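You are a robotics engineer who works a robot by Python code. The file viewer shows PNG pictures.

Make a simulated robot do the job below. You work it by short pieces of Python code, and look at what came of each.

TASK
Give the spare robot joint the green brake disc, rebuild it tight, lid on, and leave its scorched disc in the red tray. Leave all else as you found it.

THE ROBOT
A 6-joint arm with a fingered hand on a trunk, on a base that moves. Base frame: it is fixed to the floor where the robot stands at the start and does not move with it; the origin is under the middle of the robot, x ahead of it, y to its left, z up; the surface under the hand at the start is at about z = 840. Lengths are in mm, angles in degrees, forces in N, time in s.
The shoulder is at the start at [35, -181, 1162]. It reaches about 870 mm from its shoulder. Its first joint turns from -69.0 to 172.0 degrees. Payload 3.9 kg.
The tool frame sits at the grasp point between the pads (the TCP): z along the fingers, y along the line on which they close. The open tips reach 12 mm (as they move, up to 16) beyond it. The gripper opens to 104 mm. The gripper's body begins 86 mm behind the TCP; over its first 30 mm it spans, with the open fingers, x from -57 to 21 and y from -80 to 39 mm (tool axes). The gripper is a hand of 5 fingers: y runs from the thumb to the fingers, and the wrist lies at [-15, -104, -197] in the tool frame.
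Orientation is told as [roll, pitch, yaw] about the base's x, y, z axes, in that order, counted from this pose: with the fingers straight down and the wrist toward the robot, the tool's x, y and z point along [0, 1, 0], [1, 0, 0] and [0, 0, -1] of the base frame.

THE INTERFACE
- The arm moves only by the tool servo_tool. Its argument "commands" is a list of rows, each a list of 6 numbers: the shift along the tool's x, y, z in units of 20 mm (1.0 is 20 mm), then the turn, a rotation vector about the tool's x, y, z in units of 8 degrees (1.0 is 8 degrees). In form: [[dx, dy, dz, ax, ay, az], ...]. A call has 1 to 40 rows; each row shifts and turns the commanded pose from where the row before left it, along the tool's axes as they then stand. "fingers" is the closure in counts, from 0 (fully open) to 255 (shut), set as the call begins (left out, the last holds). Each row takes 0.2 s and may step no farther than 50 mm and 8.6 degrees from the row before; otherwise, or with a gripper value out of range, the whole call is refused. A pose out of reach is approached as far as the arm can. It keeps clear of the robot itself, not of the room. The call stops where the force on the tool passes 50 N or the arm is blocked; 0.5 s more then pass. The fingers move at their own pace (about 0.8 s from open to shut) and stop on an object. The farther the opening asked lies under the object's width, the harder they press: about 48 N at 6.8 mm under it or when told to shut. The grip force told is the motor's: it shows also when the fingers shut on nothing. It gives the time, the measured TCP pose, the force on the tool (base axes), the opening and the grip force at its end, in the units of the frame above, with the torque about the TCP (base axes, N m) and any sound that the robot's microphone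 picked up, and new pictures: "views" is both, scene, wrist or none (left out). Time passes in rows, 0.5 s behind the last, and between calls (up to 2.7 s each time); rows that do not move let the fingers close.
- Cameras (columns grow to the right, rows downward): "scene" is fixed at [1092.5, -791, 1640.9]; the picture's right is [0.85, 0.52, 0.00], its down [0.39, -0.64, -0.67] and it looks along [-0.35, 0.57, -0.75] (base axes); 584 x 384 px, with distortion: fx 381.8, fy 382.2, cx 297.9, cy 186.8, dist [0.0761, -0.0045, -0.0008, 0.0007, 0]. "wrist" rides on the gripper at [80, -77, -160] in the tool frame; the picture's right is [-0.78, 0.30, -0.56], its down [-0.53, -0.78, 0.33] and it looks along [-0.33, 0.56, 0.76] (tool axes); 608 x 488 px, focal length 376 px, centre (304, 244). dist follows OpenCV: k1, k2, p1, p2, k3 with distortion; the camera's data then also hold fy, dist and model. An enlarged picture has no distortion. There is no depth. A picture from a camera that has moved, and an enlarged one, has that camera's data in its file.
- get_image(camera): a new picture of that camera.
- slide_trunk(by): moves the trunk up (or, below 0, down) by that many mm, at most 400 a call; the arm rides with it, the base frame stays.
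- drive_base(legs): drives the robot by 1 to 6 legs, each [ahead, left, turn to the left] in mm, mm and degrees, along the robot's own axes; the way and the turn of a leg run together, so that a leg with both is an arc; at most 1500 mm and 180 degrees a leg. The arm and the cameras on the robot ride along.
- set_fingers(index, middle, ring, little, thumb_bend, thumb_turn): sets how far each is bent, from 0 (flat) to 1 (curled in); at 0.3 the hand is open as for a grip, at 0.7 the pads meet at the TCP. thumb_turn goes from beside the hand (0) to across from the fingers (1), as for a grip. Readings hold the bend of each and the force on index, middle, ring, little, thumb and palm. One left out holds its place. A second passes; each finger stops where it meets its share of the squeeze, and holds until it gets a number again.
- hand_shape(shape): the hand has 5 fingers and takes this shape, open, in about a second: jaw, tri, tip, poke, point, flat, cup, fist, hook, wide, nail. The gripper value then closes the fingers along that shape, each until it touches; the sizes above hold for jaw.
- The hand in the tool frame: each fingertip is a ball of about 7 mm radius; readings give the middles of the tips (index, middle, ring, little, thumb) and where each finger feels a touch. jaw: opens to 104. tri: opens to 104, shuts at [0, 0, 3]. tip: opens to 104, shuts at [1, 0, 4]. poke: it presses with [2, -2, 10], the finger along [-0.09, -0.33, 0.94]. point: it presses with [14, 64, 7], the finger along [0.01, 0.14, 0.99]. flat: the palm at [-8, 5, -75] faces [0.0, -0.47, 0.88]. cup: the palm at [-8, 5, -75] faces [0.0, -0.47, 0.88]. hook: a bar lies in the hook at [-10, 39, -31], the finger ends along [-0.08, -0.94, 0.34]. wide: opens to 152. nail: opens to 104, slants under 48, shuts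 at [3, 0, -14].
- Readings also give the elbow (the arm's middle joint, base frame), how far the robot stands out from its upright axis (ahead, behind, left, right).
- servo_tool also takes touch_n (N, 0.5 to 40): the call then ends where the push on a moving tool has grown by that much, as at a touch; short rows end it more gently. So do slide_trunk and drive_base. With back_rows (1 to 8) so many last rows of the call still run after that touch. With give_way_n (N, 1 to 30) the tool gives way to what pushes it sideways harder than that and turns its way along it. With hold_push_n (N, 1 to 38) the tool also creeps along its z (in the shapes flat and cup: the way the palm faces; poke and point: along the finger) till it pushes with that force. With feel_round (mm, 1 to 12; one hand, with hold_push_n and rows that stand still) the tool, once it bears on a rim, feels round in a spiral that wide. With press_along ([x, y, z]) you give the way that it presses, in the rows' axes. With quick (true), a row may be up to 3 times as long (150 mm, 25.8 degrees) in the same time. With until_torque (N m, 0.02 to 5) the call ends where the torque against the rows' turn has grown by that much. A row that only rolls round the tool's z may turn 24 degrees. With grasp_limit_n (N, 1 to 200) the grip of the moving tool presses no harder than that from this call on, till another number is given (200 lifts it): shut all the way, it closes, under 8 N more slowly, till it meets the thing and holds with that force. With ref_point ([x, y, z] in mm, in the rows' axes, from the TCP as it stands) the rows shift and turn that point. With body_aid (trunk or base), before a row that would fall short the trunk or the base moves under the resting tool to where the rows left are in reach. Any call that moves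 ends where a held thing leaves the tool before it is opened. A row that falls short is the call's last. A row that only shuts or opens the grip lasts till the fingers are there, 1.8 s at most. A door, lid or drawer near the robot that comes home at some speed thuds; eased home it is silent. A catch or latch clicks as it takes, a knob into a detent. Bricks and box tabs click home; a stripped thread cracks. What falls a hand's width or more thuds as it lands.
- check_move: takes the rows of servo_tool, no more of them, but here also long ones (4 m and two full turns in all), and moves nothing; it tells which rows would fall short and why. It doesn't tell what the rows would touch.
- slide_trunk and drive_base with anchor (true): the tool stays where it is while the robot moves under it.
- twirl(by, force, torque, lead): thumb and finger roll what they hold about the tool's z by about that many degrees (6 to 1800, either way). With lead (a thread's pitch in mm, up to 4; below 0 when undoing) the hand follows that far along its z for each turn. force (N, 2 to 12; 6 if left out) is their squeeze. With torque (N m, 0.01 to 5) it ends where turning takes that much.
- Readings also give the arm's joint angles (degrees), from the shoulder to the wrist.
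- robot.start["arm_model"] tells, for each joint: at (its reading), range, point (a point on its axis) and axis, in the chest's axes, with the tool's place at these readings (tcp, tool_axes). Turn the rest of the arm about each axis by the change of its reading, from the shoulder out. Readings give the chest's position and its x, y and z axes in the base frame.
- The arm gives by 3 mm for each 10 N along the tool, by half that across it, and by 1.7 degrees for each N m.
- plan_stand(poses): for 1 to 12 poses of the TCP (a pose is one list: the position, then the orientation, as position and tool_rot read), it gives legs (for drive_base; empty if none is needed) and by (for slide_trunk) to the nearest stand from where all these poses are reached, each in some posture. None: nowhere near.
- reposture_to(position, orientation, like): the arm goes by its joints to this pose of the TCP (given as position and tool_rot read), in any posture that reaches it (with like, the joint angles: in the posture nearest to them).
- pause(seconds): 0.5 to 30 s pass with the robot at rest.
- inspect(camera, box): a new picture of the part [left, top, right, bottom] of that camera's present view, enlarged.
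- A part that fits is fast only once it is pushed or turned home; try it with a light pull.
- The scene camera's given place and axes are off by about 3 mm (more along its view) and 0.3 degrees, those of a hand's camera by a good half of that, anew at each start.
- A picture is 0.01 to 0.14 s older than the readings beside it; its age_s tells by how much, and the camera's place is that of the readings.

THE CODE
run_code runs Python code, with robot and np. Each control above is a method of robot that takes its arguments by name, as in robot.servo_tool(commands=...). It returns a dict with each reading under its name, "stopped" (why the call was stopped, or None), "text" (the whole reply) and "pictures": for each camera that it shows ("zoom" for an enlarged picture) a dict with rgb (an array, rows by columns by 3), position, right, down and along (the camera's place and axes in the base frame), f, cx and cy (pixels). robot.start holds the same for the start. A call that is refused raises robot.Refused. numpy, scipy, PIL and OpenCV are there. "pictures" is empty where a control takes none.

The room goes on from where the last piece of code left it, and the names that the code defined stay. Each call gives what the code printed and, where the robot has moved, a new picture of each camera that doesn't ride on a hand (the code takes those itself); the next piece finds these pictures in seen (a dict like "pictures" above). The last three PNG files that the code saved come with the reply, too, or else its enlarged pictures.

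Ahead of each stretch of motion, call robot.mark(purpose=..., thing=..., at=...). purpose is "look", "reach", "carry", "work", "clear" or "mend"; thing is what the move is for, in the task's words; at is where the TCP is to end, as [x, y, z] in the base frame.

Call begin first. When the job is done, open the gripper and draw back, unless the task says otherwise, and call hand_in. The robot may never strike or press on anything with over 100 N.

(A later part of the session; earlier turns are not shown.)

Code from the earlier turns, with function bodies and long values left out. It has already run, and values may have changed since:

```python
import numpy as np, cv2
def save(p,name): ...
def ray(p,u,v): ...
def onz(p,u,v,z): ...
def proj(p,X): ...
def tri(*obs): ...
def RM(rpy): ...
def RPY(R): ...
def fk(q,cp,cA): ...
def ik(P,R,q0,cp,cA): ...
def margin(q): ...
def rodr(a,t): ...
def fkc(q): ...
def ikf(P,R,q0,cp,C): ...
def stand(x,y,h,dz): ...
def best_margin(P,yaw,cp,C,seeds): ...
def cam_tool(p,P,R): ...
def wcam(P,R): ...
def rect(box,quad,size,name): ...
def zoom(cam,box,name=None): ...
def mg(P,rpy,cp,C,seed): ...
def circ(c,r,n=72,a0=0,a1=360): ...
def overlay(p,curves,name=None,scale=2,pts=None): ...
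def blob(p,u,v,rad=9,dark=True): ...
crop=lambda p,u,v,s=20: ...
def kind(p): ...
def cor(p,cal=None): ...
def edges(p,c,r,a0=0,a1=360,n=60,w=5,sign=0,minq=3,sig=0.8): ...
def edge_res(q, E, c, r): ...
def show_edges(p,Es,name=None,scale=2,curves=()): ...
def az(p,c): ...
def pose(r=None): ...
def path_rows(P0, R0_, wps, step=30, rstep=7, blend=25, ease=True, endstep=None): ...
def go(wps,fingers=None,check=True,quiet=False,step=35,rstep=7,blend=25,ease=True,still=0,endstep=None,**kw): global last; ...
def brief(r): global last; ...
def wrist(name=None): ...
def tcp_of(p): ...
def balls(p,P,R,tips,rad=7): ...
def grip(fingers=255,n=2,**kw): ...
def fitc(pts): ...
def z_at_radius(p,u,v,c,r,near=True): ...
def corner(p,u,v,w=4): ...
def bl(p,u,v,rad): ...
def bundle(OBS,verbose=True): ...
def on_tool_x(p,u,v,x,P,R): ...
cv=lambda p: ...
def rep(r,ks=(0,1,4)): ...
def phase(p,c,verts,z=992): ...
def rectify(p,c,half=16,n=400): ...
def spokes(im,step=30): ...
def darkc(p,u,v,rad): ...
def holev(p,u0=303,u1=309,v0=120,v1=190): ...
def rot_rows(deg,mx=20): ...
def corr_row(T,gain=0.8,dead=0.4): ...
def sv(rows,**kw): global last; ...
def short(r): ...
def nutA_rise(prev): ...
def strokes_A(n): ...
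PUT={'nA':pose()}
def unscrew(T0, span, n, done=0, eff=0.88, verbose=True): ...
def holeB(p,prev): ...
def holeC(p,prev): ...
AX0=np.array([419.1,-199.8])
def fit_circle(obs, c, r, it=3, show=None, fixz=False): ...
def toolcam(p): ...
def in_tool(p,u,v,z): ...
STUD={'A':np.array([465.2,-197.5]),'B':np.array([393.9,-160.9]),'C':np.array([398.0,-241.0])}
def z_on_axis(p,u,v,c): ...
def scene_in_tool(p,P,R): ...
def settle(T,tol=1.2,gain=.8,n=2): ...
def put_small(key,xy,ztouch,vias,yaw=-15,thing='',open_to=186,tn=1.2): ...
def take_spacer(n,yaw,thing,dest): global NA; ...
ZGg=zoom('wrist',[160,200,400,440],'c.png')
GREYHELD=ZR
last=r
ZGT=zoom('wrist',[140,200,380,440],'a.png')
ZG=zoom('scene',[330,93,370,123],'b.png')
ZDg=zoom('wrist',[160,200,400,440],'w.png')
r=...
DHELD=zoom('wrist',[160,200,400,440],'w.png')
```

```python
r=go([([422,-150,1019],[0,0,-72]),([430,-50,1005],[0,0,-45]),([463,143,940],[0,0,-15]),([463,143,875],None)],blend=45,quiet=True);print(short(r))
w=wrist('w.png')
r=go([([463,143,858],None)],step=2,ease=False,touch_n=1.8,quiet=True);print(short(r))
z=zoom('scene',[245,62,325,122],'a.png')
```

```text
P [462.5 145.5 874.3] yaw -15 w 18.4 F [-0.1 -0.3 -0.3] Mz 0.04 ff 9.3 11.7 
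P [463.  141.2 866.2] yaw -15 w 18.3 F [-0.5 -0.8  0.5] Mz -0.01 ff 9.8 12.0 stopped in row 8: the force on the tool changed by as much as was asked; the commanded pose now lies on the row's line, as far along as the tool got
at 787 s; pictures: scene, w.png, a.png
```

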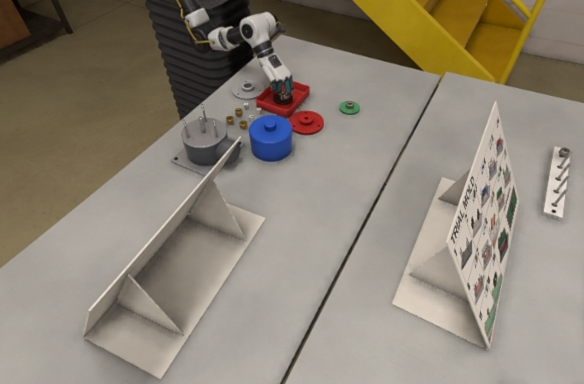

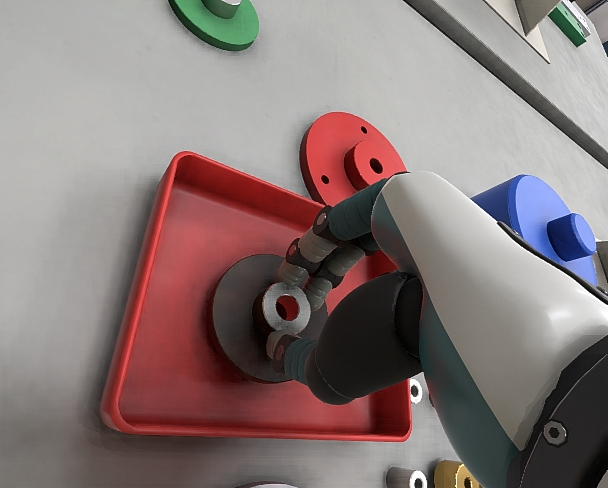

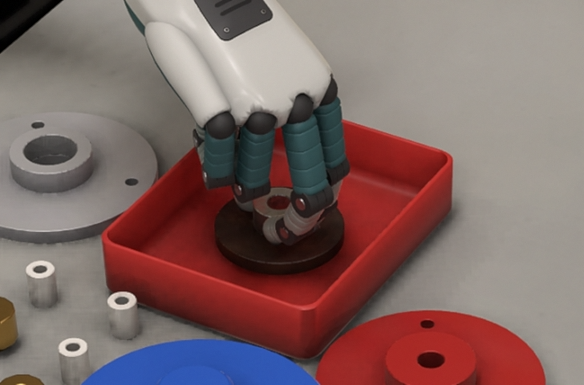

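```python
rep(last)
robot.mark(purpose='clear',thing='scorched disc',at=[470,145,925])
sv([[0]*6]*2,fingers=156)
r=go([([463,142,900],None),([478,148,930],None)],quiet=True,step=20,blend=12);print(short(r))
GW=wrist('w.png')
z=zoom('scene',[245,62,325,122],'a.png')
for yaw in (-20,-10,0,10):
    print(yaw,robot.plan_stand(poses=[[686,220.5,860.5,0,0,yaw],[686,220.5,900,0,0,yaw]])['text'])
P,R=pose()
print(robot.check_move(commands=path_rows(P,R,[([686,220.5,900],[0,0,-10]),([686,220.5,860.5],None)]))['text'])
```

```text
P [463.  141.2 866.2] nut [-340.33   47.04  -72.99] w 18.3 Ft [-0.9  -0.27 -0.5 ] M [-0.03  0.06  0.01] 
     f0[ 9.8 17.3  4.1] r351.7 az80 z862.1 f1[-9.9 13.1  3. ] r332.4 az81 z863.2 f4[  0.5 -16.8   2.2] r347.0 az85 z864.0 
    ff [9.8, 2.3, 0.0, 0.0, 12.0, 0.0] [[7.9, 12.6, 3.3], [-6.7, 7.8, 3.0], None, None, [1.2, -11.8, 1.6]]
P [476.8 149.3 929.6] yaw -15 w 41.4 F [-0.9 -0.2  0.1] Mz -0.02 ff 0.0 0.1 
-20 legs: [[75.0, -150.0, 0.0], [0.0, 0.0, 15.0]]
by: -200.0
-10 legs: [[75.0, -150.0, 0.0], [0.0, 0.0, 15.0]]
by: -200.0
0 legs: [[75.0, -150.0, 0.0], [0.0, 0.0, 15.0]]
by: -200.0
10 legs: [[75.0, -150.0, 0.0], [0.0, 0.0, 15.0]]
by: -200.0
would fall short: row 8, 9, 10 (row 8: the arm is stretched; short by 29.0 mm and 1.0 degrees; the last pose is in reach with the trunk moved by -200.0 mm; with body_aid the robot looks for a place from which the rows are in reach)
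fingertips at the last pose, as now bent (base frame): [[716.0, 223.0, 856.0], [712.0, 207.0, 857.0], [676.0, 196.0, 915.0], [672.0, 186.0, 923.0], [658.0, 225.0, 857.0]]
at 790 s; pictures: scene, w.png, a.png
```

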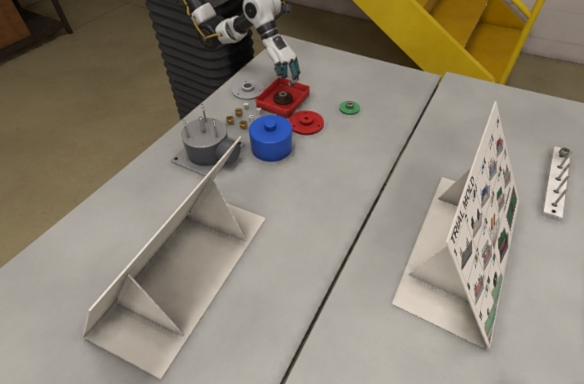

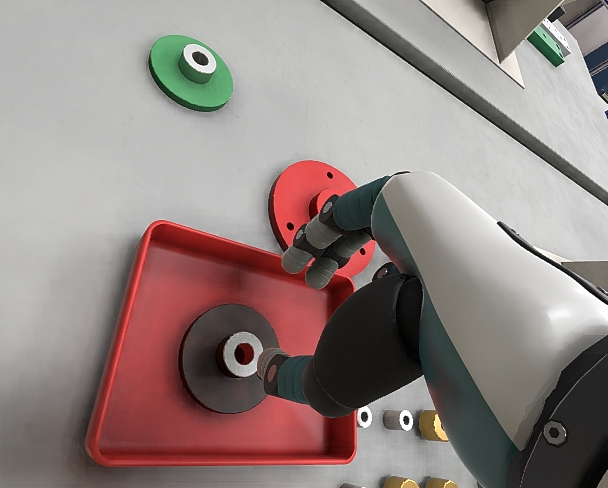

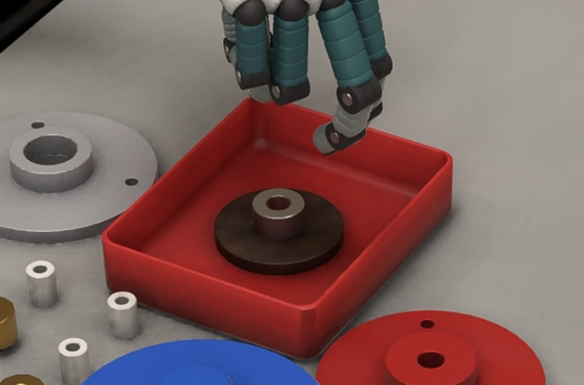

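```python
S_=robot.get_image(camera='scene')['pictures']['scene']
print(onz(cor(S_),281,35,840),onz(cor(S_),0,268,840),onz(cor(S_),150,143,840))
GZ=zoom('wrist',[140,25,245,120],'a.png')
print(GZ['rgb'].shape)
r=last
cp=np.array(r['chest position']);C=np.array(r['chest axes']).T
q=np.array(r['joint angles'],float);print(q)
for dx,dy in [(40,0),(50,0),(60,0),(70,0),(80,0),(60,-30),(60,30)]:
    out=[]
    for P_,y in [([686,220.5,860.5],-15),([686,220.5,860.5],0),([686,220.5,910],-15),([640,190,940],-15),([540,150,930],-15)]:
        out.append(mg(np.array(P_),[0,0,y],cp+[dx,dy,0],C,q)[0])
    print(dx,dy,out)
```

```text
[210.2  529.55 840.  ] [ 272.12 -742.92  840.  ] [ 238.82 -260.36  840.  ]
(488, 608, 3)
[ 34.1   2.7   0.   95.9  -6.5 -91.6  12.6]
40 0 [-99, -99, 18, 20, 25]
50 0 [18, 19, 18, 20, 24]
60 0 [18, 20, 17, 20, 23]
70 0 [18, 20, 17, 20, 22]
80 0 [17, 20, 17, 20, 21]
60 -30 [15, 17, 15, 16, 21]
60 30 [21, 23, 20, 24, 24]
at 790 s; pictures: a.png
```

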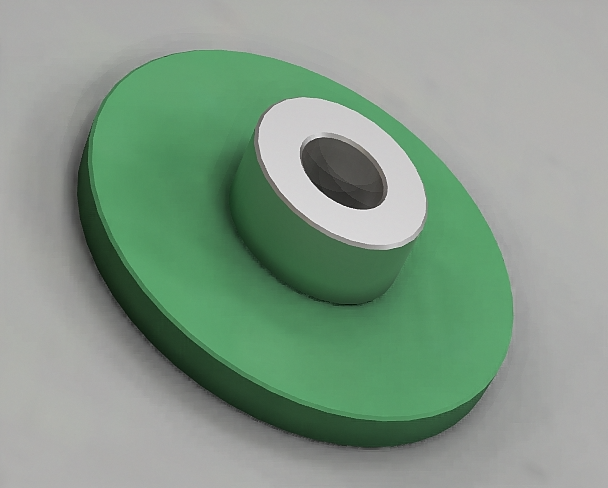

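```python
print(tri((cor(GZ),343,171),(cor(ZG),292,133)), onz(cor(GZ),343,171,861.7), onz(cor(ZG),292,133,861.7))
robot.mark(purpose='reach',thing='green brake disc',at=[686,220.5,861])
r=robot.drive_base(legs=[[65,15,0]]);brief(r);print(r['robot x, y, heading'],r['chest position'])
r=go([([660,210,922],[0,0,-8]),([686,220.5,905],[0,0,-5]),([686,220.5,884],None)],fingers=156,blend=25)
GZ2=zoom('wrist',[160,200,400,440],'a.png')
```

```text
(array([685.31, 220.79, 861.97]), [0.8, 0.8]) [684.66 220.29 861.7 ] [685.37 222.25 861.7 ]
stopped in leg 1: the robot was blocked (the scanner: something stands in the base's way); the commanded pose is now the measured one t 793.7 P [518.8, 159.1, 927.9] [0.1, 0.0, -15.2] F [-0.2, -0.4, 0.7] M [0.0, 0.0, -0.01] w 41.4 g 0.1 ff [0.0, 0.0, 0.0, 0.0, 0.0, 0.1]
    ['stops so far: 1', "stopped in leg 1: the robot was blocked (the scanner: something stands in the base's way); the commanded pose is now the measured one"]
[-60.1, 429.3, 0.4] [-77.8, 425.4, 1226.3]
None t 796.2 P [684.4, 216.9, 885.0] [0.1, -0.1, -5.0] F [-0.1, 0.4, 0.7] M [0.0, -0.02, 0.01] w 41.4 g 0.1 ff [0.0, 0.0, 0.1, 0.0, 0.0, 0.1]
    ["joints allow a turn about the tool's z of: [20.0, -10.0]", 'stops so far: 1']
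at 796 s; pictures: scene, a.png
```

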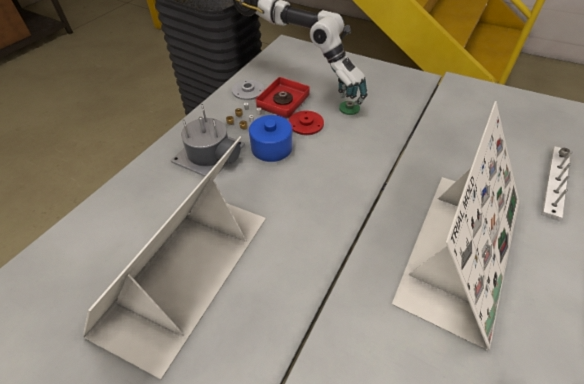

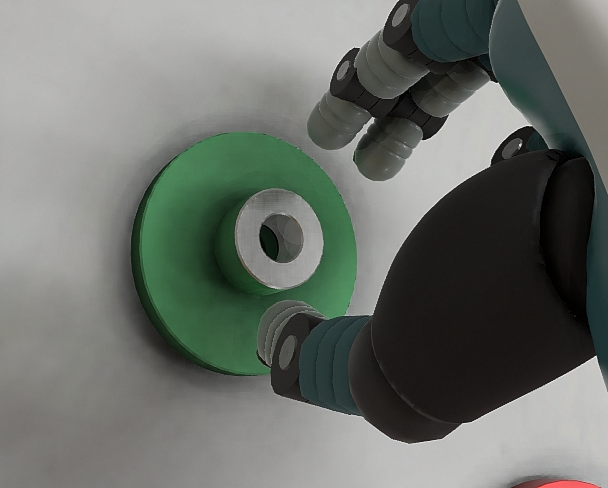

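```python
G0=onz(cor(GZ2),279.5,239,861.8);print(G0, tri((cor(GZ2),279.5,239),(cor(GZ),343,171),(cor(ZG),292,133)))
print('scorched hub in tool at grip', in_tool(ZDg,333,229,-0.3), in_tool(DHELD,333,226,-0.3))
print('green in tool',in_tool(GZ2,279.5,239,885-861.8))
P,R=pose()
print(last['joint angles'],last['chest position'],last['trunk travel left (down, up)'])
for z in (870,865,861,858):
    print(z,robot.check_move(commands=path_rows(P,R,[([G0[0]+1.5,G0[1],z],None)],step=5,ease=False))['text'].split('\n')[0])
```

```text
[684.39 221.36 861.8 ] (array([684.96, 221.05, 861.77]), [0.6, 0.8, 1.0])
scorched hub in tool at grip [-0.49 -1.28 -0.3 ] [-0.21 -0.57 -0.3 ]
green in tool [ 2.33 -0.72 23.2 ]
[66.4, -2.3, 0.0, 26.5, -6.4, -53.5, 9.0] [-77.4, 428.2, 1225.5] [-330.0, 127.0]
870 every row is in reach
865 every row is in reach
861 would fall short: row 5 (row 5: the arm is stretched; short by 5.0 mm and 0.0 degrees; the last pose is in reach with the trunk moved by -100.0 mm; with body_aid the robot looks for a place from which the rows are in reach)
858 would fall short: row 5 (row 5: the arm is stretched; short by 3.0 mm and 0.0 degrees; the last pose is in reach with the trunk moved by -100.0 mm; with body_aid the robot looks for a place from which the rows are in reach)
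at 796 s; pictures: scene
```

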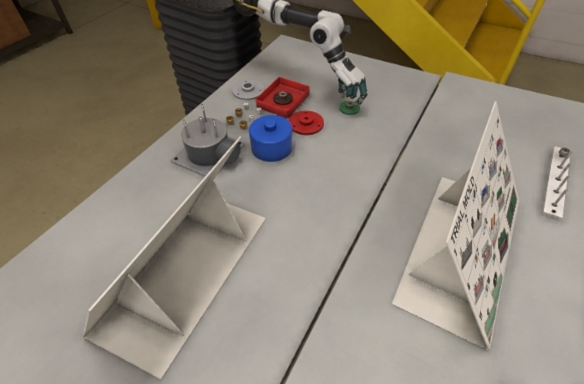

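```python
r=sv([[2.4/20,0.3/20,3/20,0,0,0],[0]*6]);print(short(r))
dz=862.0-r['position'][2]
r=robot.slide_trunk(by=float(dz),touch_n=2);brief(r);print(r['chest position'],r['joint angles'])
GZ3=zoom('wrist',[160,200,400,440],'a.png')
```

```text
P [685.3 221.8 881.4] yaw -5 w 41.4 F [-0.5 -0.6 -0.6] Mz 0.02 ff 0.1 0.0 
None t 798.5 P [686.3, 221.6, 861.9] [0.1, -0.1, -5.0] F [-0.5, -0.1, -0.5] M [-0.01, 0.02, 0.0] w 41.4 g 0.0 ff [0.0, 0.0, 0.0, 0.0, 0.1, 0.0]
    ['stops so far: 1']
[-74.1, 426.3, 1207.0] [66.1, -2.7, 0.0, 27.7, -6.9, -53.7, 9.4]
at 798 s; pictures: scene, a.png
```

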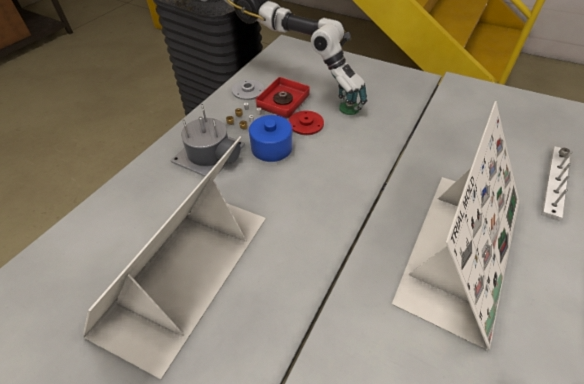

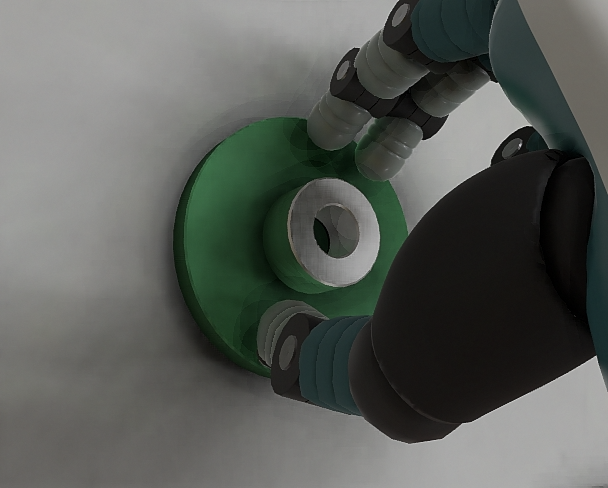

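```python
NA=np.array([685,221,856.])
r=sv([[0]*6]*4,fingers=204,grasp_limit_n=7);rep(r)
r=sv([[0]*6]*1,fingers=210,grasp_limit_n=10);rep(r)
GDg=zoom('wrist',[160,200,400,440],'a.png')
if min(r['finger forces'][0],r['finger forces'][1])>1.5 and r['finger forces'][4]>4:
    robot.mark(purpose='carry',thing='green brake disc',at=[419.6,-200.5,944.5])
    r=robot.slide_trunk(by=19.4);last=r;print(short(r),r['chest position']);rep(r)
    GDH=zoom('wrist',[160,200,400,440],'b.png')
```

```text
P [686.3 221.6 861.8] nut [-0.72 -1.25  5.8 ] w 23.2 Ft [-0.09 -0.05 -0.23] M [ 0.    0.04 -0.02] 
     f0[ 8.1 17.7  3.2] r20.9 az20 z858.6 f1[-8.2 19.1  4. ] r21.7 az-25 z857.8 f4[  0.6 -16.7   2.7] r15.5 az170 z859.1 
    ff [1.0, 4.2, 0.0, 0.1, 4.9, 0.0] [[3.9, 12.8, 2.5], [-7.5, 13.7, 4.0], None, None, [1.0, -12.4, 2.2]]
P [686.5 221.7 861.9] nut [-0.84 -1.44  5.9 ] w 22.2 Ft [-0.39  0.23 -0.3 ] M [ 0.02 -0.05 -0.04] 
     f0[ 8.7 15.5  2.1] r19.4 az24 z859.8 f1[-8.7 18.4  3.9] r21.3 az-27 z858.0 f4[ -0.3 -17.1   2.5] r15.7 az173 z859.4 
    ff [1.9, 6.0, 0.0, 0.0, 8.1, 0.1] [[5.1, 11.4, 3.0], [-9.1, 13.5, 4.3], None, None, [-1.5, -12.4, 2.6]]
P [686.4 221.9 879.6] yaw -5 w 22.2 F [ 1.1  0.6 -1.3] Mz 0.01 ff 1.9 7.9  [-76.7, 426.9, 1228.3]
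P [686.4 221.9 879.6] nut [-1.06 -1.32 23.6 ] w 22.2 Ft [0.69 1.04 1.3 ] M [ 0.    0.04 -0.01] 
     f0[ 8.7 15.5  2.1] r19.4 az25 z877.5 f1[-8.7 18.4  3.9] r21.2 az-26 z875.7 f4[ -0.3 -17.1   2.5] r15.8 az172 z877.1 
    ff [1.9, 5.9, 0.0, 0.0, 7.9, 0.0] [[5.8, 11.7, 2.5], [-8.8, 14.0, 4.2], None, None, [-0.3, -12.3, 2.2]]
at 802 s; pictures: scene, a.png, b.png
```

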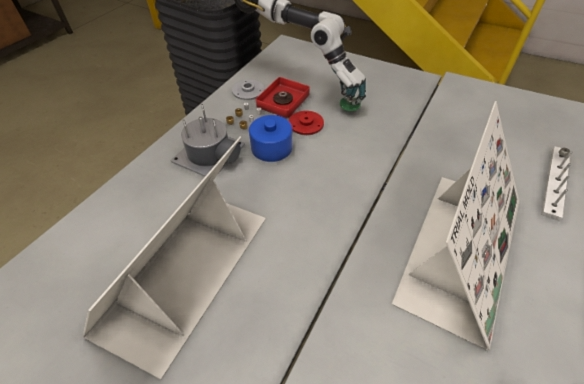

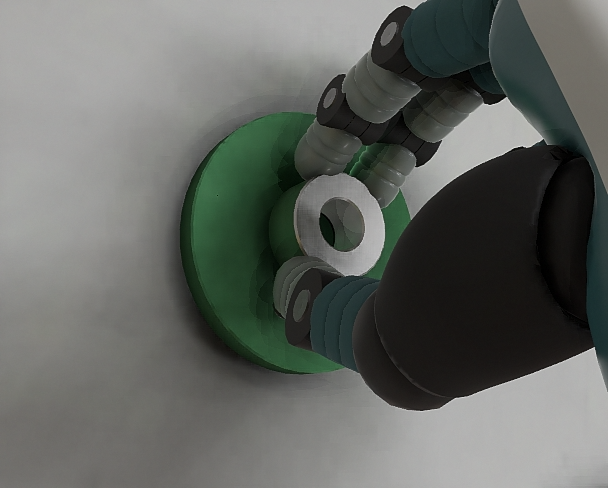

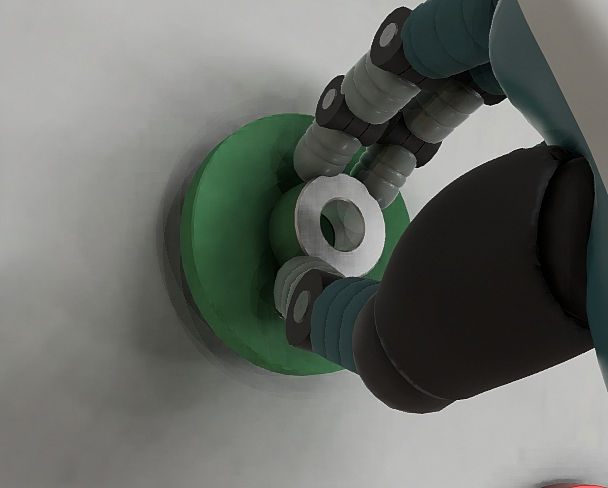

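```python
print(last['robot x, y, heading'])
x,y,h=last['robot x, y, heading']
r=robot.drive_base(legs=[[-101.5-x,422-y,0]]);brief(r);print(r['robot x, y, heading'],r['chest position'])
r=go([([610,185,945],[0,0,-12]),([440,-50,1015],[0,0,-48]),([419.5,-200,1025],[0,0,-81]),([419.5,-200,1008],None)],blend=40,still=1)
rep(r)
GDH2=zoom('wrist',[160,200,400,440],'w.png'); ZS=zoom('scene',[176,92,232,134],'a.png')
```

```text
[-60.1, 429.3, 0.4]
None t 803.4 P [644.9, 213.2, 879.9] [0.1, 0.0, -5.0] F [-0.7, -0.6, 0.1] M [0.01, 0.03, 0.0] w 21.3 g 10.0 ff [2.6, 6.4, 0.1, 0.0, 8.0, 0.0]
    ['touch: [[4.7, 12.5, 3.1], [-8.3, 13.7, 4.1], -, -, [-2.9, -12.1, 3.5]]', 'stops so far: 1']
[-105.1, 419.3, 0.2] [-119.4, 420.6, 1227.8]
None t 807.5 P [418.6, -196.6, 1007.3] [-0.1, -0.1, -81.2] F [-0.5, -0.6, -1.4] M [-0.01, -0.02, 0.03] w 21.3 g 9.6 ff [1.9, 6.5, 0.0, 0.0, 8.3, 0.0]
    ['touch: [[4.8, 10.9, 3.1], [-9.4, 13.0, 3.8], -, -, [-0.6, -11.4, 3.2]]', "joints allow a turn about the tool's z of: [30.0, -100.0]", 'stops so far: 1']
P [ 418.6 -196.6 1007.3] nut [ 327.41 -372.19  150.08] w 21.3 Ft [-0.58  0.51  1.4 ] M [-0.01  0.02 -0.03] 
     f0[ 7.1 16.4  2.5] r503.2 az-121 z1004.8 f1[-9.4 17.7  3.7] r514.9 az-122 z1003.6 f4[ -0.9 -17.    3.1] r483.3 az-124 z1004.2 
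    ff [1.9, 6.5, 0.0, 0.0, 8.3, 0.0] [[4.8, 10.9, 3.1], [-9.4, 13.0, 3.8], None, None, [-0.6, -11.4, 3.2]]
at 807 s; pictures: scene, w.png, a.png
```

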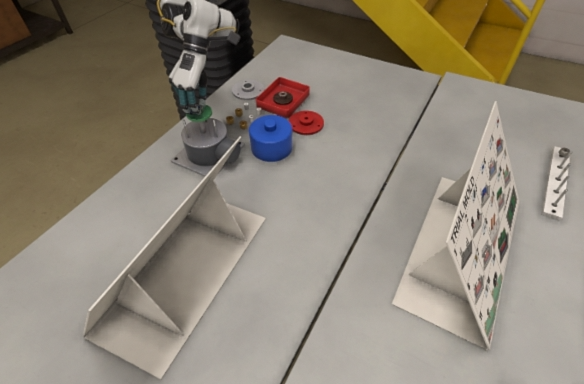

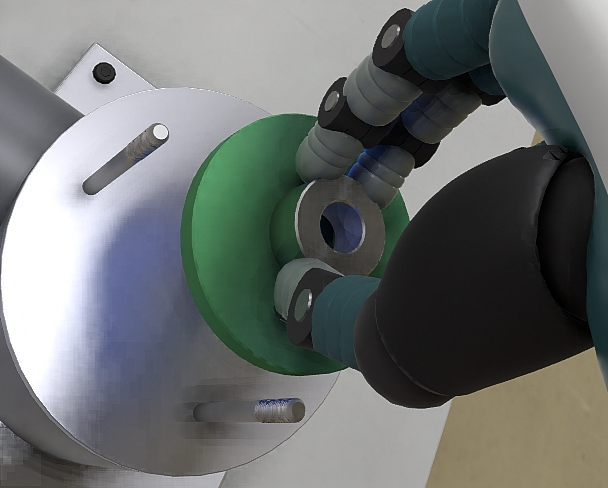

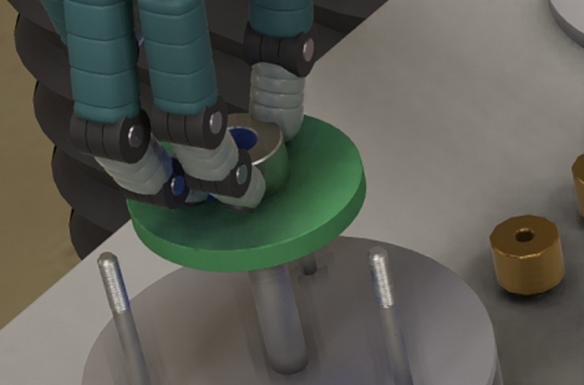

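```python
P,R=pose()
tc=toolcam(GDH2)
hub=in_tool(GDH2,341,226,-0.1);print('hub',hub)
for nm,uv in (('A',(161,133)),('B',(299,410))):
    t=in_tool(GDH2,*uv,P[2]-984.4);print(nm,t,P+R@t,onz(cor(GDH2),*uv,984.4),STUD[nm])
cur=[circ(hub,14),circ(hub,6.75),circ(hub+[0,0,13.7],34),circ(hub+[0,0,21.7],34)]
A_=R.T@(np.r_[AX0[:2],923]-P)
cur.append(circ(A_,63,144))
overlay(tc,cur,'a.png',2)
tc2=toolcam(DHELD);hub2=in_tool(DHELD,333,226,-0.3)
overlay(tc2,[circ(hub2,14),circ(hub2,6.75),circ(hub2+[0,0,13.7],34),circ(hub2+[0,0,21.7],34)],'b.png',2);
```

```text
hub [-2.45  0.68 -0.1 ]
A [44.7   8.25 22.9 ] [ 464.01 -197.96  984.34] [ 464.36 -199.48  984.4 ] [ 465.2 -197.5]
B [-19.82 -38.52  22.9 ] [ 393.08 -161.61  984.37] [ 393.47 -163.18  984.4 ] [ 393.9 -160.9]
at 807 s; pictures: a.png, b.png
```

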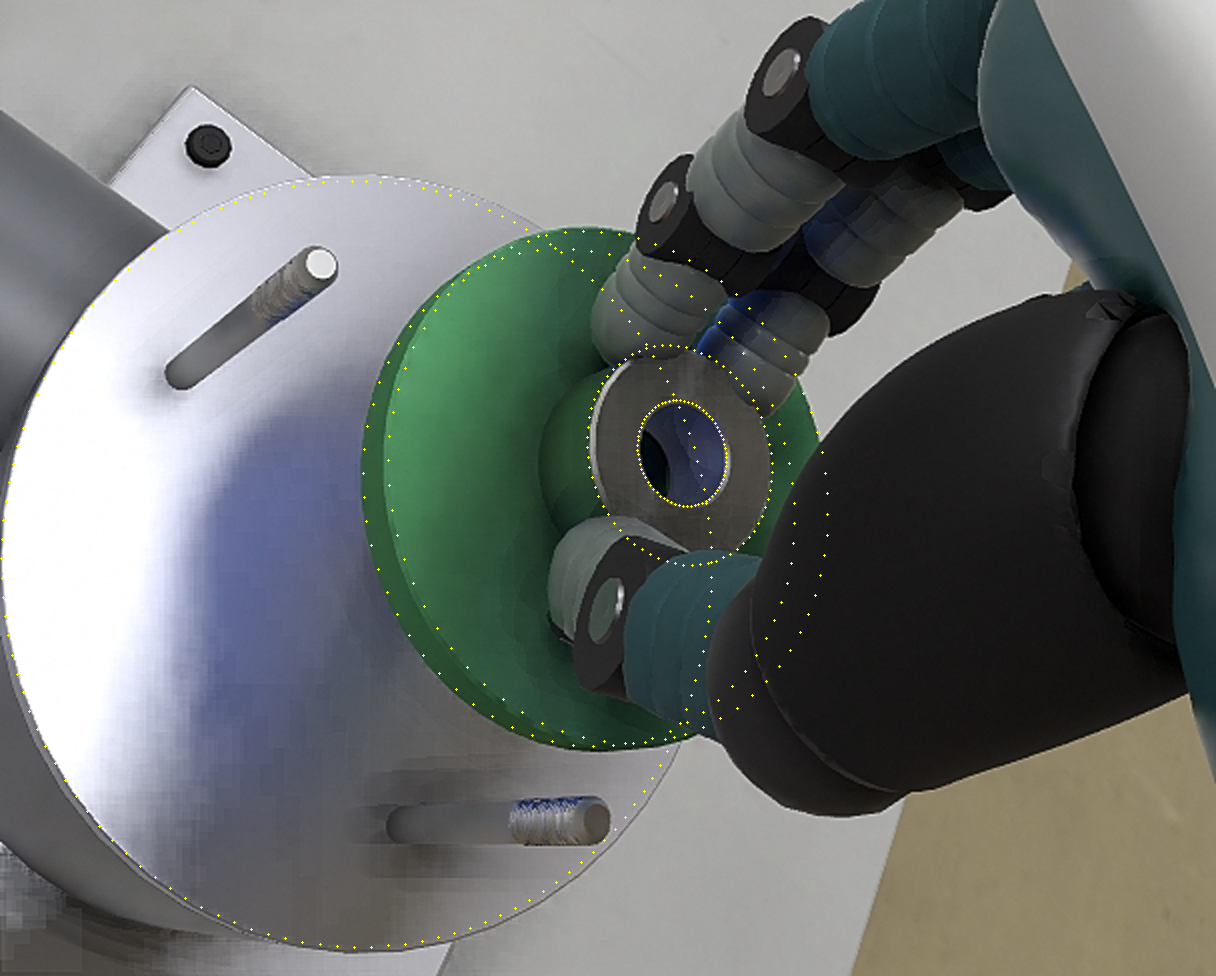

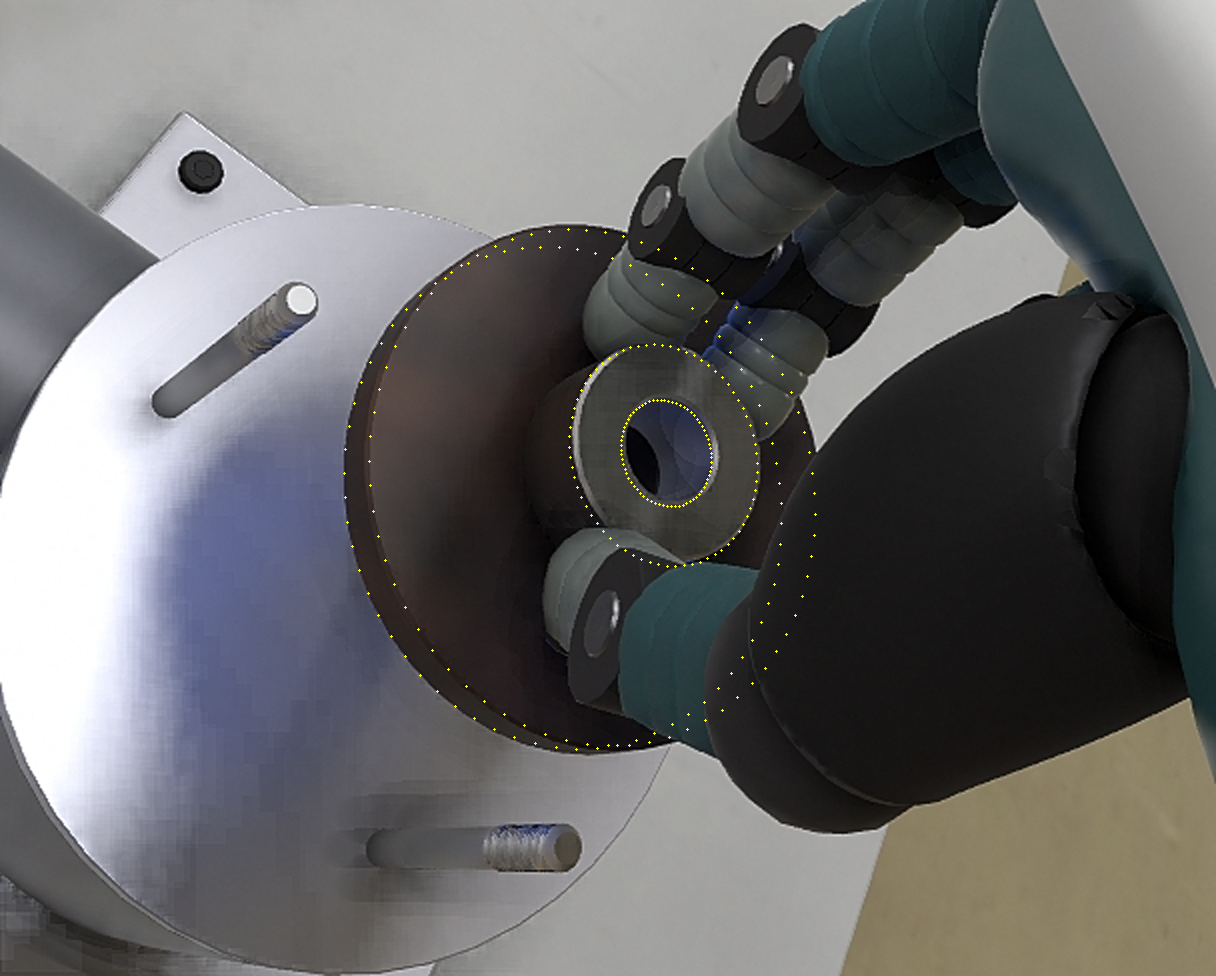

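```python
r=sv([[1.45*.5/20,2.9*.4/20,4/20,0,0,0],[1.45*.4/20,2.9*.4/20,4/20,0,0,0],[0]*6]);print(short(r))
Z1=zoom('wrist',[160,200,400,440],'w.png')
P,R=pose();print('axis in tool by pose',R.T@(np.r_[AX0[:2],P[2]]-P))
tc=toolcam(Z1)
overlay(tc,[circ(R.T@(np.r_[STUD[n],984.4]-P),3,24) for n in 'AB']+[circ(hub,14),circ(hub+[0,0,21.7],34)],'w.png',2);
```

```text
P [ 419.5 -200.3 1000.4] yaw -81 w 21.4 F [ 0.7  0.4 -0.3] Mz -0.01 ff 2.0 8.3 
axis in tool by pose [-0.32 -0.56 -0.  ]
at 808 s; pictures: scene, w.png
```

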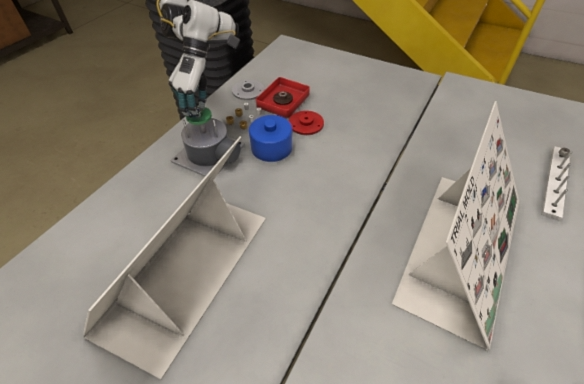

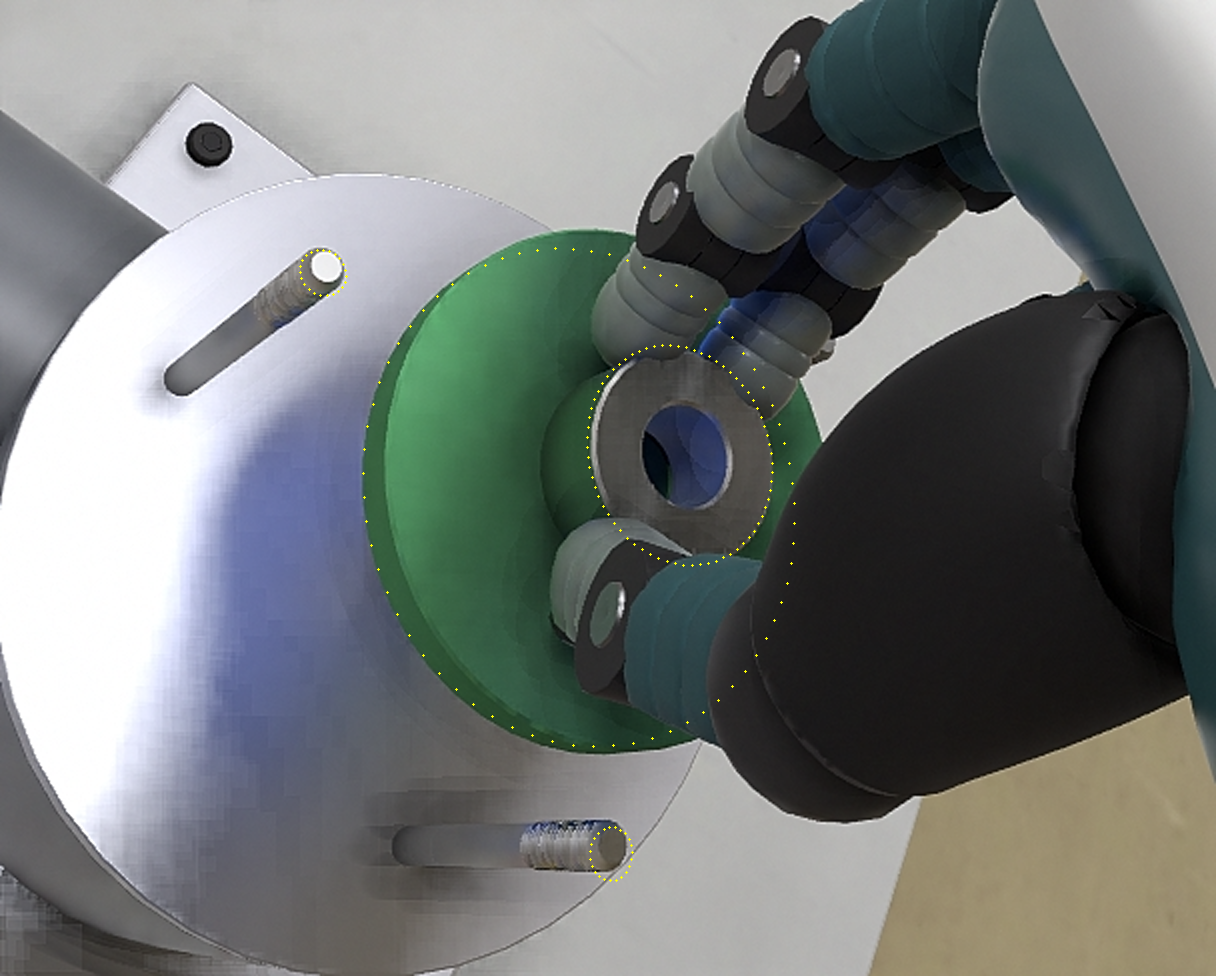

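```python
r=sv([[1.5/20,-0.2/20,1/20,0,0,0]]+[[0,0,1.5/20,0,0,0]]*8,touch_n=3);print(short(r))
if not r['stopped']:
    P,R=pose()
    r=go([([421.2,-199.6,950],None)],step=4,ease=False,touch_n=3,quiet=True);print(short(r))
Z1=zoom('wrist',[160,200,400,440],'w.png'); ZS=zoom('scene',[176,100,232,142],'a.png')
```

```text
P [ 421.3 -200.6  989.2] yaw -81 w 21.4 F [1.2 2.9 0.6] Mz -0.03 ff 1.8 9.3 
P [ 421.2 -199.7  965.9] yaw -81 w 21.8 F [ 1.9  0.8 -2. ] Mz -0.03 ff 2.6 8.2 stopped in row 8: the force on the tool changed by as much as was asked; the commanded pose now lies on the row's line, as far along as the tool got
at 813 s; pictures: scene, w.png, a.png
```

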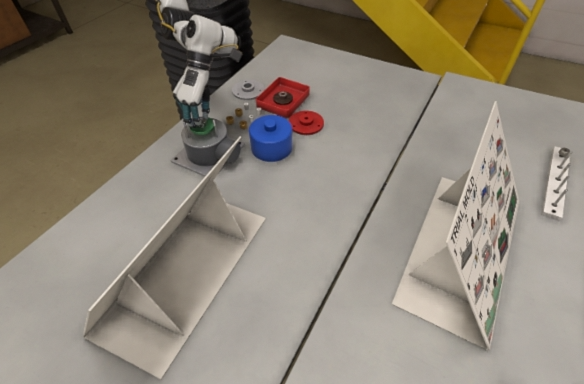

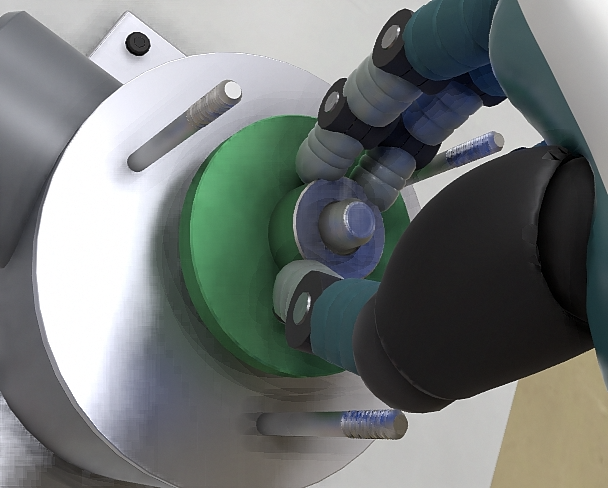

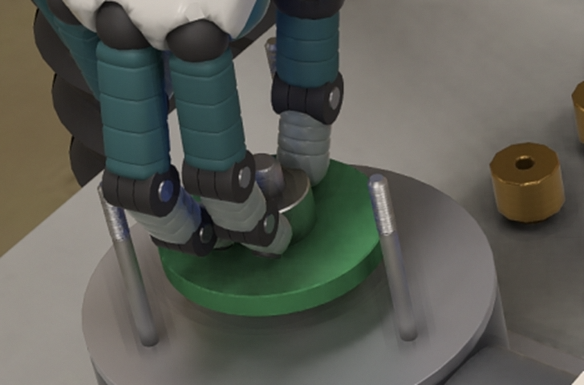

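```python
r=go([([421.6,-199.6,942],None)],step=3,ease=False,touch_n=4,quiet=True);print(short(r))
Z1=zoom('wrist',[160,200,400,440],'w.png'); ZS=zoom('scene',[176,100,232,142],'a.png')
```

```text
P [ 421.9 -201.2  945.9] yaw -81 w 21.7 F [ 0.7 -0.4  0. ] Mz 0.01 ff 1.7 8.5 stopped in row 8: the force on the tool changed by as much as was asked; the commanded pose now lies on the row's line, as far along as the tool got
at 815 s; pictures: scene, w.png, a.png
```

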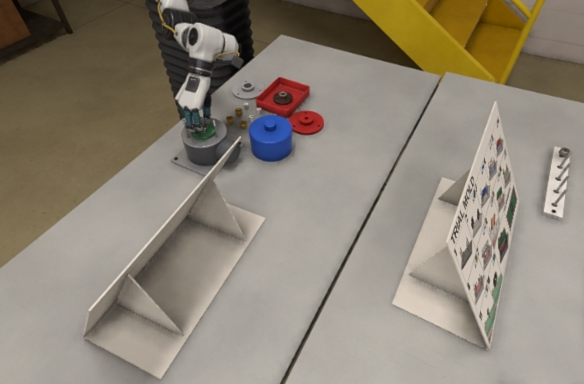

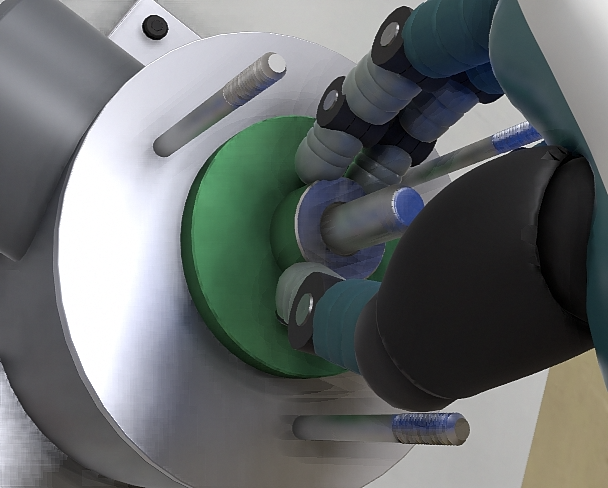

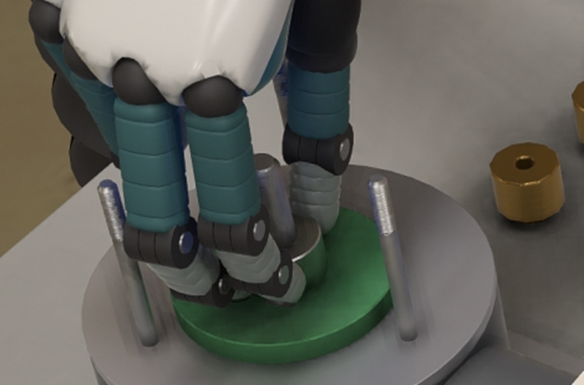

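```python
robot.mark(purpose='clear',thing='green brake disc',at=[420,-200,1005])
sv([[0]*6]*2,fingers=160)
r=go([([420,-200,975],None),([419.5,-200,1003],None)],step=15,ease=False,quiet=True);print(short(r))
robot.mark(purpose='reach',thing='grey plate',at=[326,130,861])
r=go([([418,-185,1018],[0,0,-76]),([408,-60,1008],[0,0,-45]),([330,122,925],[0,0,-18]),([326,130,905],None),([326,130,882],None)],fingers=118,blend=30,quiet=True,still=1);print(short(r))
Z1=zoom('wrist',[140,200,380,440],'w.png'); ZS=zoom('scene',[172,98,236,146],'a.png')
save(ZGT,'b.png');print(PUT.keys())
```

```text
P [ 418.  -198.9 1002.4] yaw -81 w 39.8 F [-0.4 -0.5  0.3] Mz 0.02 ff 0.0 0.0 
P [330.2 130.1 883.9] yaw -18 w 54.7 F [ 0.3 -0.2 -0.1] Mz 0.00 ff 0.0 0.0 
dict_keys(['nA', 'nB', 'nC', 'red', 's1', 's2', 's3', 'grey'])
at 822 s; pictures: scene, w.png, a.png, b.png
```

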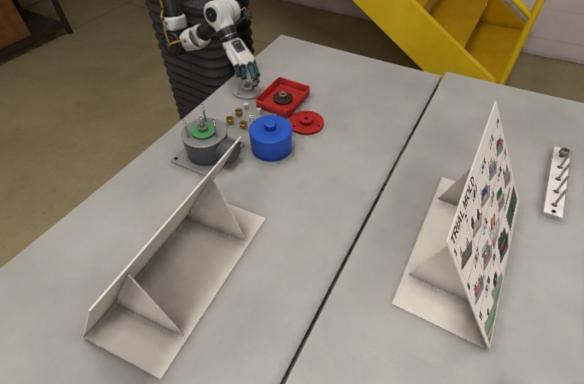

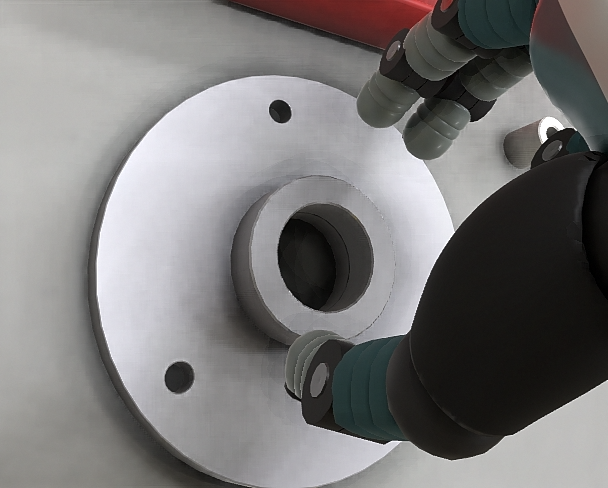

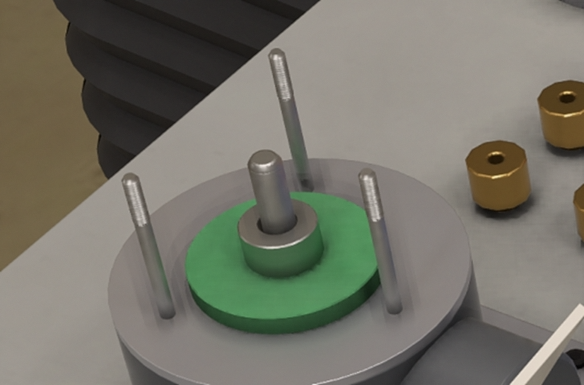

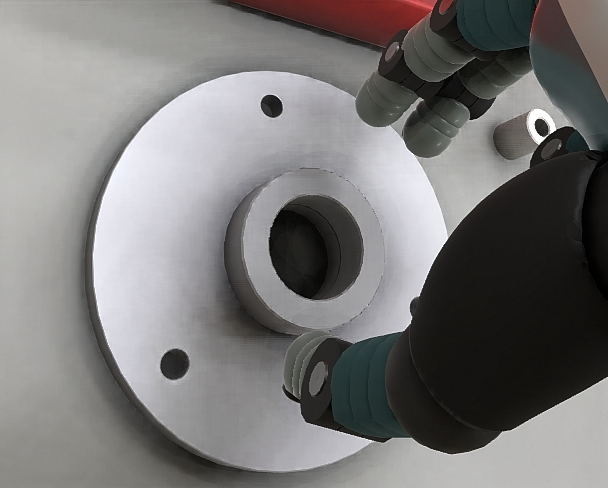

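```python
P,R=pose()
def plate_from_holes(h1,h2,ctr_guess,Rr=46.):
    # centre at distance Rr from both holes
    m=(h1+h2)/2;d=(h2-h1)[:2];L=np.linalg.norm(d);n=np.array([-d[1],d[0]])/L
    if n@(ctr_guess[:2]-m[:2])<0:n=-n
    c=m[:2]+n*L/2/np.sqrt(3)
    return c,L,[round(float(np.degrees(np.arctan2(*(h[:2]-c)[::-1]))),1) for h in (h1,h2)]
h1=onz(cor(Z1),280,111,848);h2=onz(cor(Z1),179,377,848);rc=onz(cor(Z1),325,258,861)
print(h1,h2,rc,plate_from_holes(h1,h2,rc))
print(PUT['grey'][0])
t1=in_tool(Z1,280,111,P[2]-848);t2=in_tool(Z1,179,377,P[2]-848);tr=in_tool(Z1,325,258,P[2]-861)
print(t1,t2,tr,plate_from_holes(t1,t2,tr),P+R@tr)
save(GREYHELD,'a.png');save(ZGg,'b.png')
```

```text
[368.73 144.18 848.  ] [291.8  162.63 848.  ] [324.15 131.71 861.  ] (array([324.94, 131.19]), np.float64(79.11483017715942), [16.5, 136.5])
[326.  130.4 861.1]
[24.55 33.88 35.9 ] [ 18.86 -45.24  35.9 ] [-0.9  -4.91 22.9 ] (array([-1.14, -4.04]), np.float64(79.32792549081302), [55.9, -64.1]) [325.31 130.69 860.98]
at 822 s; pictures: a.png, b.png
```

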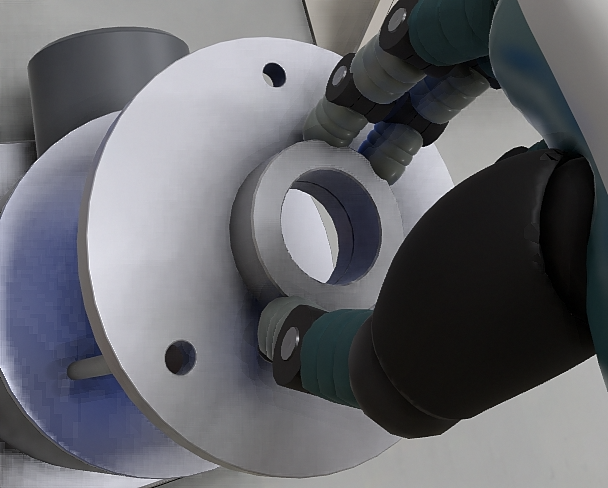

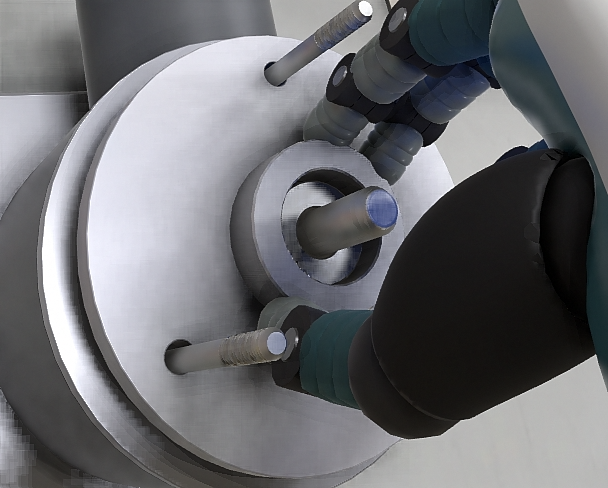

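```python
NA=np.array([325.2,130.8,856.])
r=go([([326.6,130.6,872],None),([326.4,130.6,862.2],None)],step=5,ease=False,touch_n=2,still=1,quiet=True);rep(r)
P,R=pose();e=R.T@(NA-P)
if abs(e[0]+.5)>1.5 or abs(e[1]+1)>1.8:
    r=sv([[(e[0]+.5)*.7/20,(e[1]+1)*.7/20,0,0,0,0],[0]*6]);rep(r)
r=sv([[0]*6]*4,fingers=154,grasp_limit_n=7);rep(r)
if r['finger forces'][4]>2 and np.linalg.norm(r['ft_force'])<8:
    r=sv([[0]*6]*2,fingers=176,grasp_limit_n=18);rep(r)
Z1=zoom('wrist',[160,200,400,440],'w.png')
```

```text
P [323.4 130.6 860.7] nut [0.74 1.64 4.71] w 54.7 Ft [-0.44 -0.07 -0.5 ] M [ 0.01 -0.03 -0.03] 
     f0[ 8.3 34.9  4. ] r34.1 az-5 z856.8 f1[-9.2 35.5  4.6] r35.3 az-34 z856.2 f4[ -1.3 -36.    3.5] r37.7 az165 z857.1 
    ff [0.1, 0.1, 0.0, 0.0, 0.0, 0.1] None
P [324.3 130.4 860.6] nut [0.66 0.72 4.6 ] w 54.7 Ft [-0.57  0.5   0.2 ] M [-0.03 -0.   -0.  ] 
     f0[ 8.3 34.9  4. ] r35.0 az-5 z856.7 f1[-9.2 35.5  4.6] r36.2 az-34 z856.1 f4[ -1.3 -36.    3.5] r36.8 az165 z857.0 
    ff [0.1, 0.1, 0.0, 0.1, 0.0, 0.0] None
P [324.3 130.3 861. ] nut [0.75 0.69 5.  ] w 40.1 Ft [-0.18 -0.04 -0.08] M [ 0.04 -0.   -0.02] 
     f0[ 9.  26.9  3.6] r27.5 az-0 z857.5 f1[-9.2 28.5  4.1] r29.5 az-37 z857.0 f4[  0.2 -29.4   2.9] r30.1 az163 z858.0 
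    ff [0.9, 1.6, 0.0, 0.0, 1.7, 0.0] [[6.3, 21.9, 4.1], [-6.7, 23.5, 4.6], None, None, [0.9, -21.6, 2.8]]
at 826 s; pictures: scene, w.png
```

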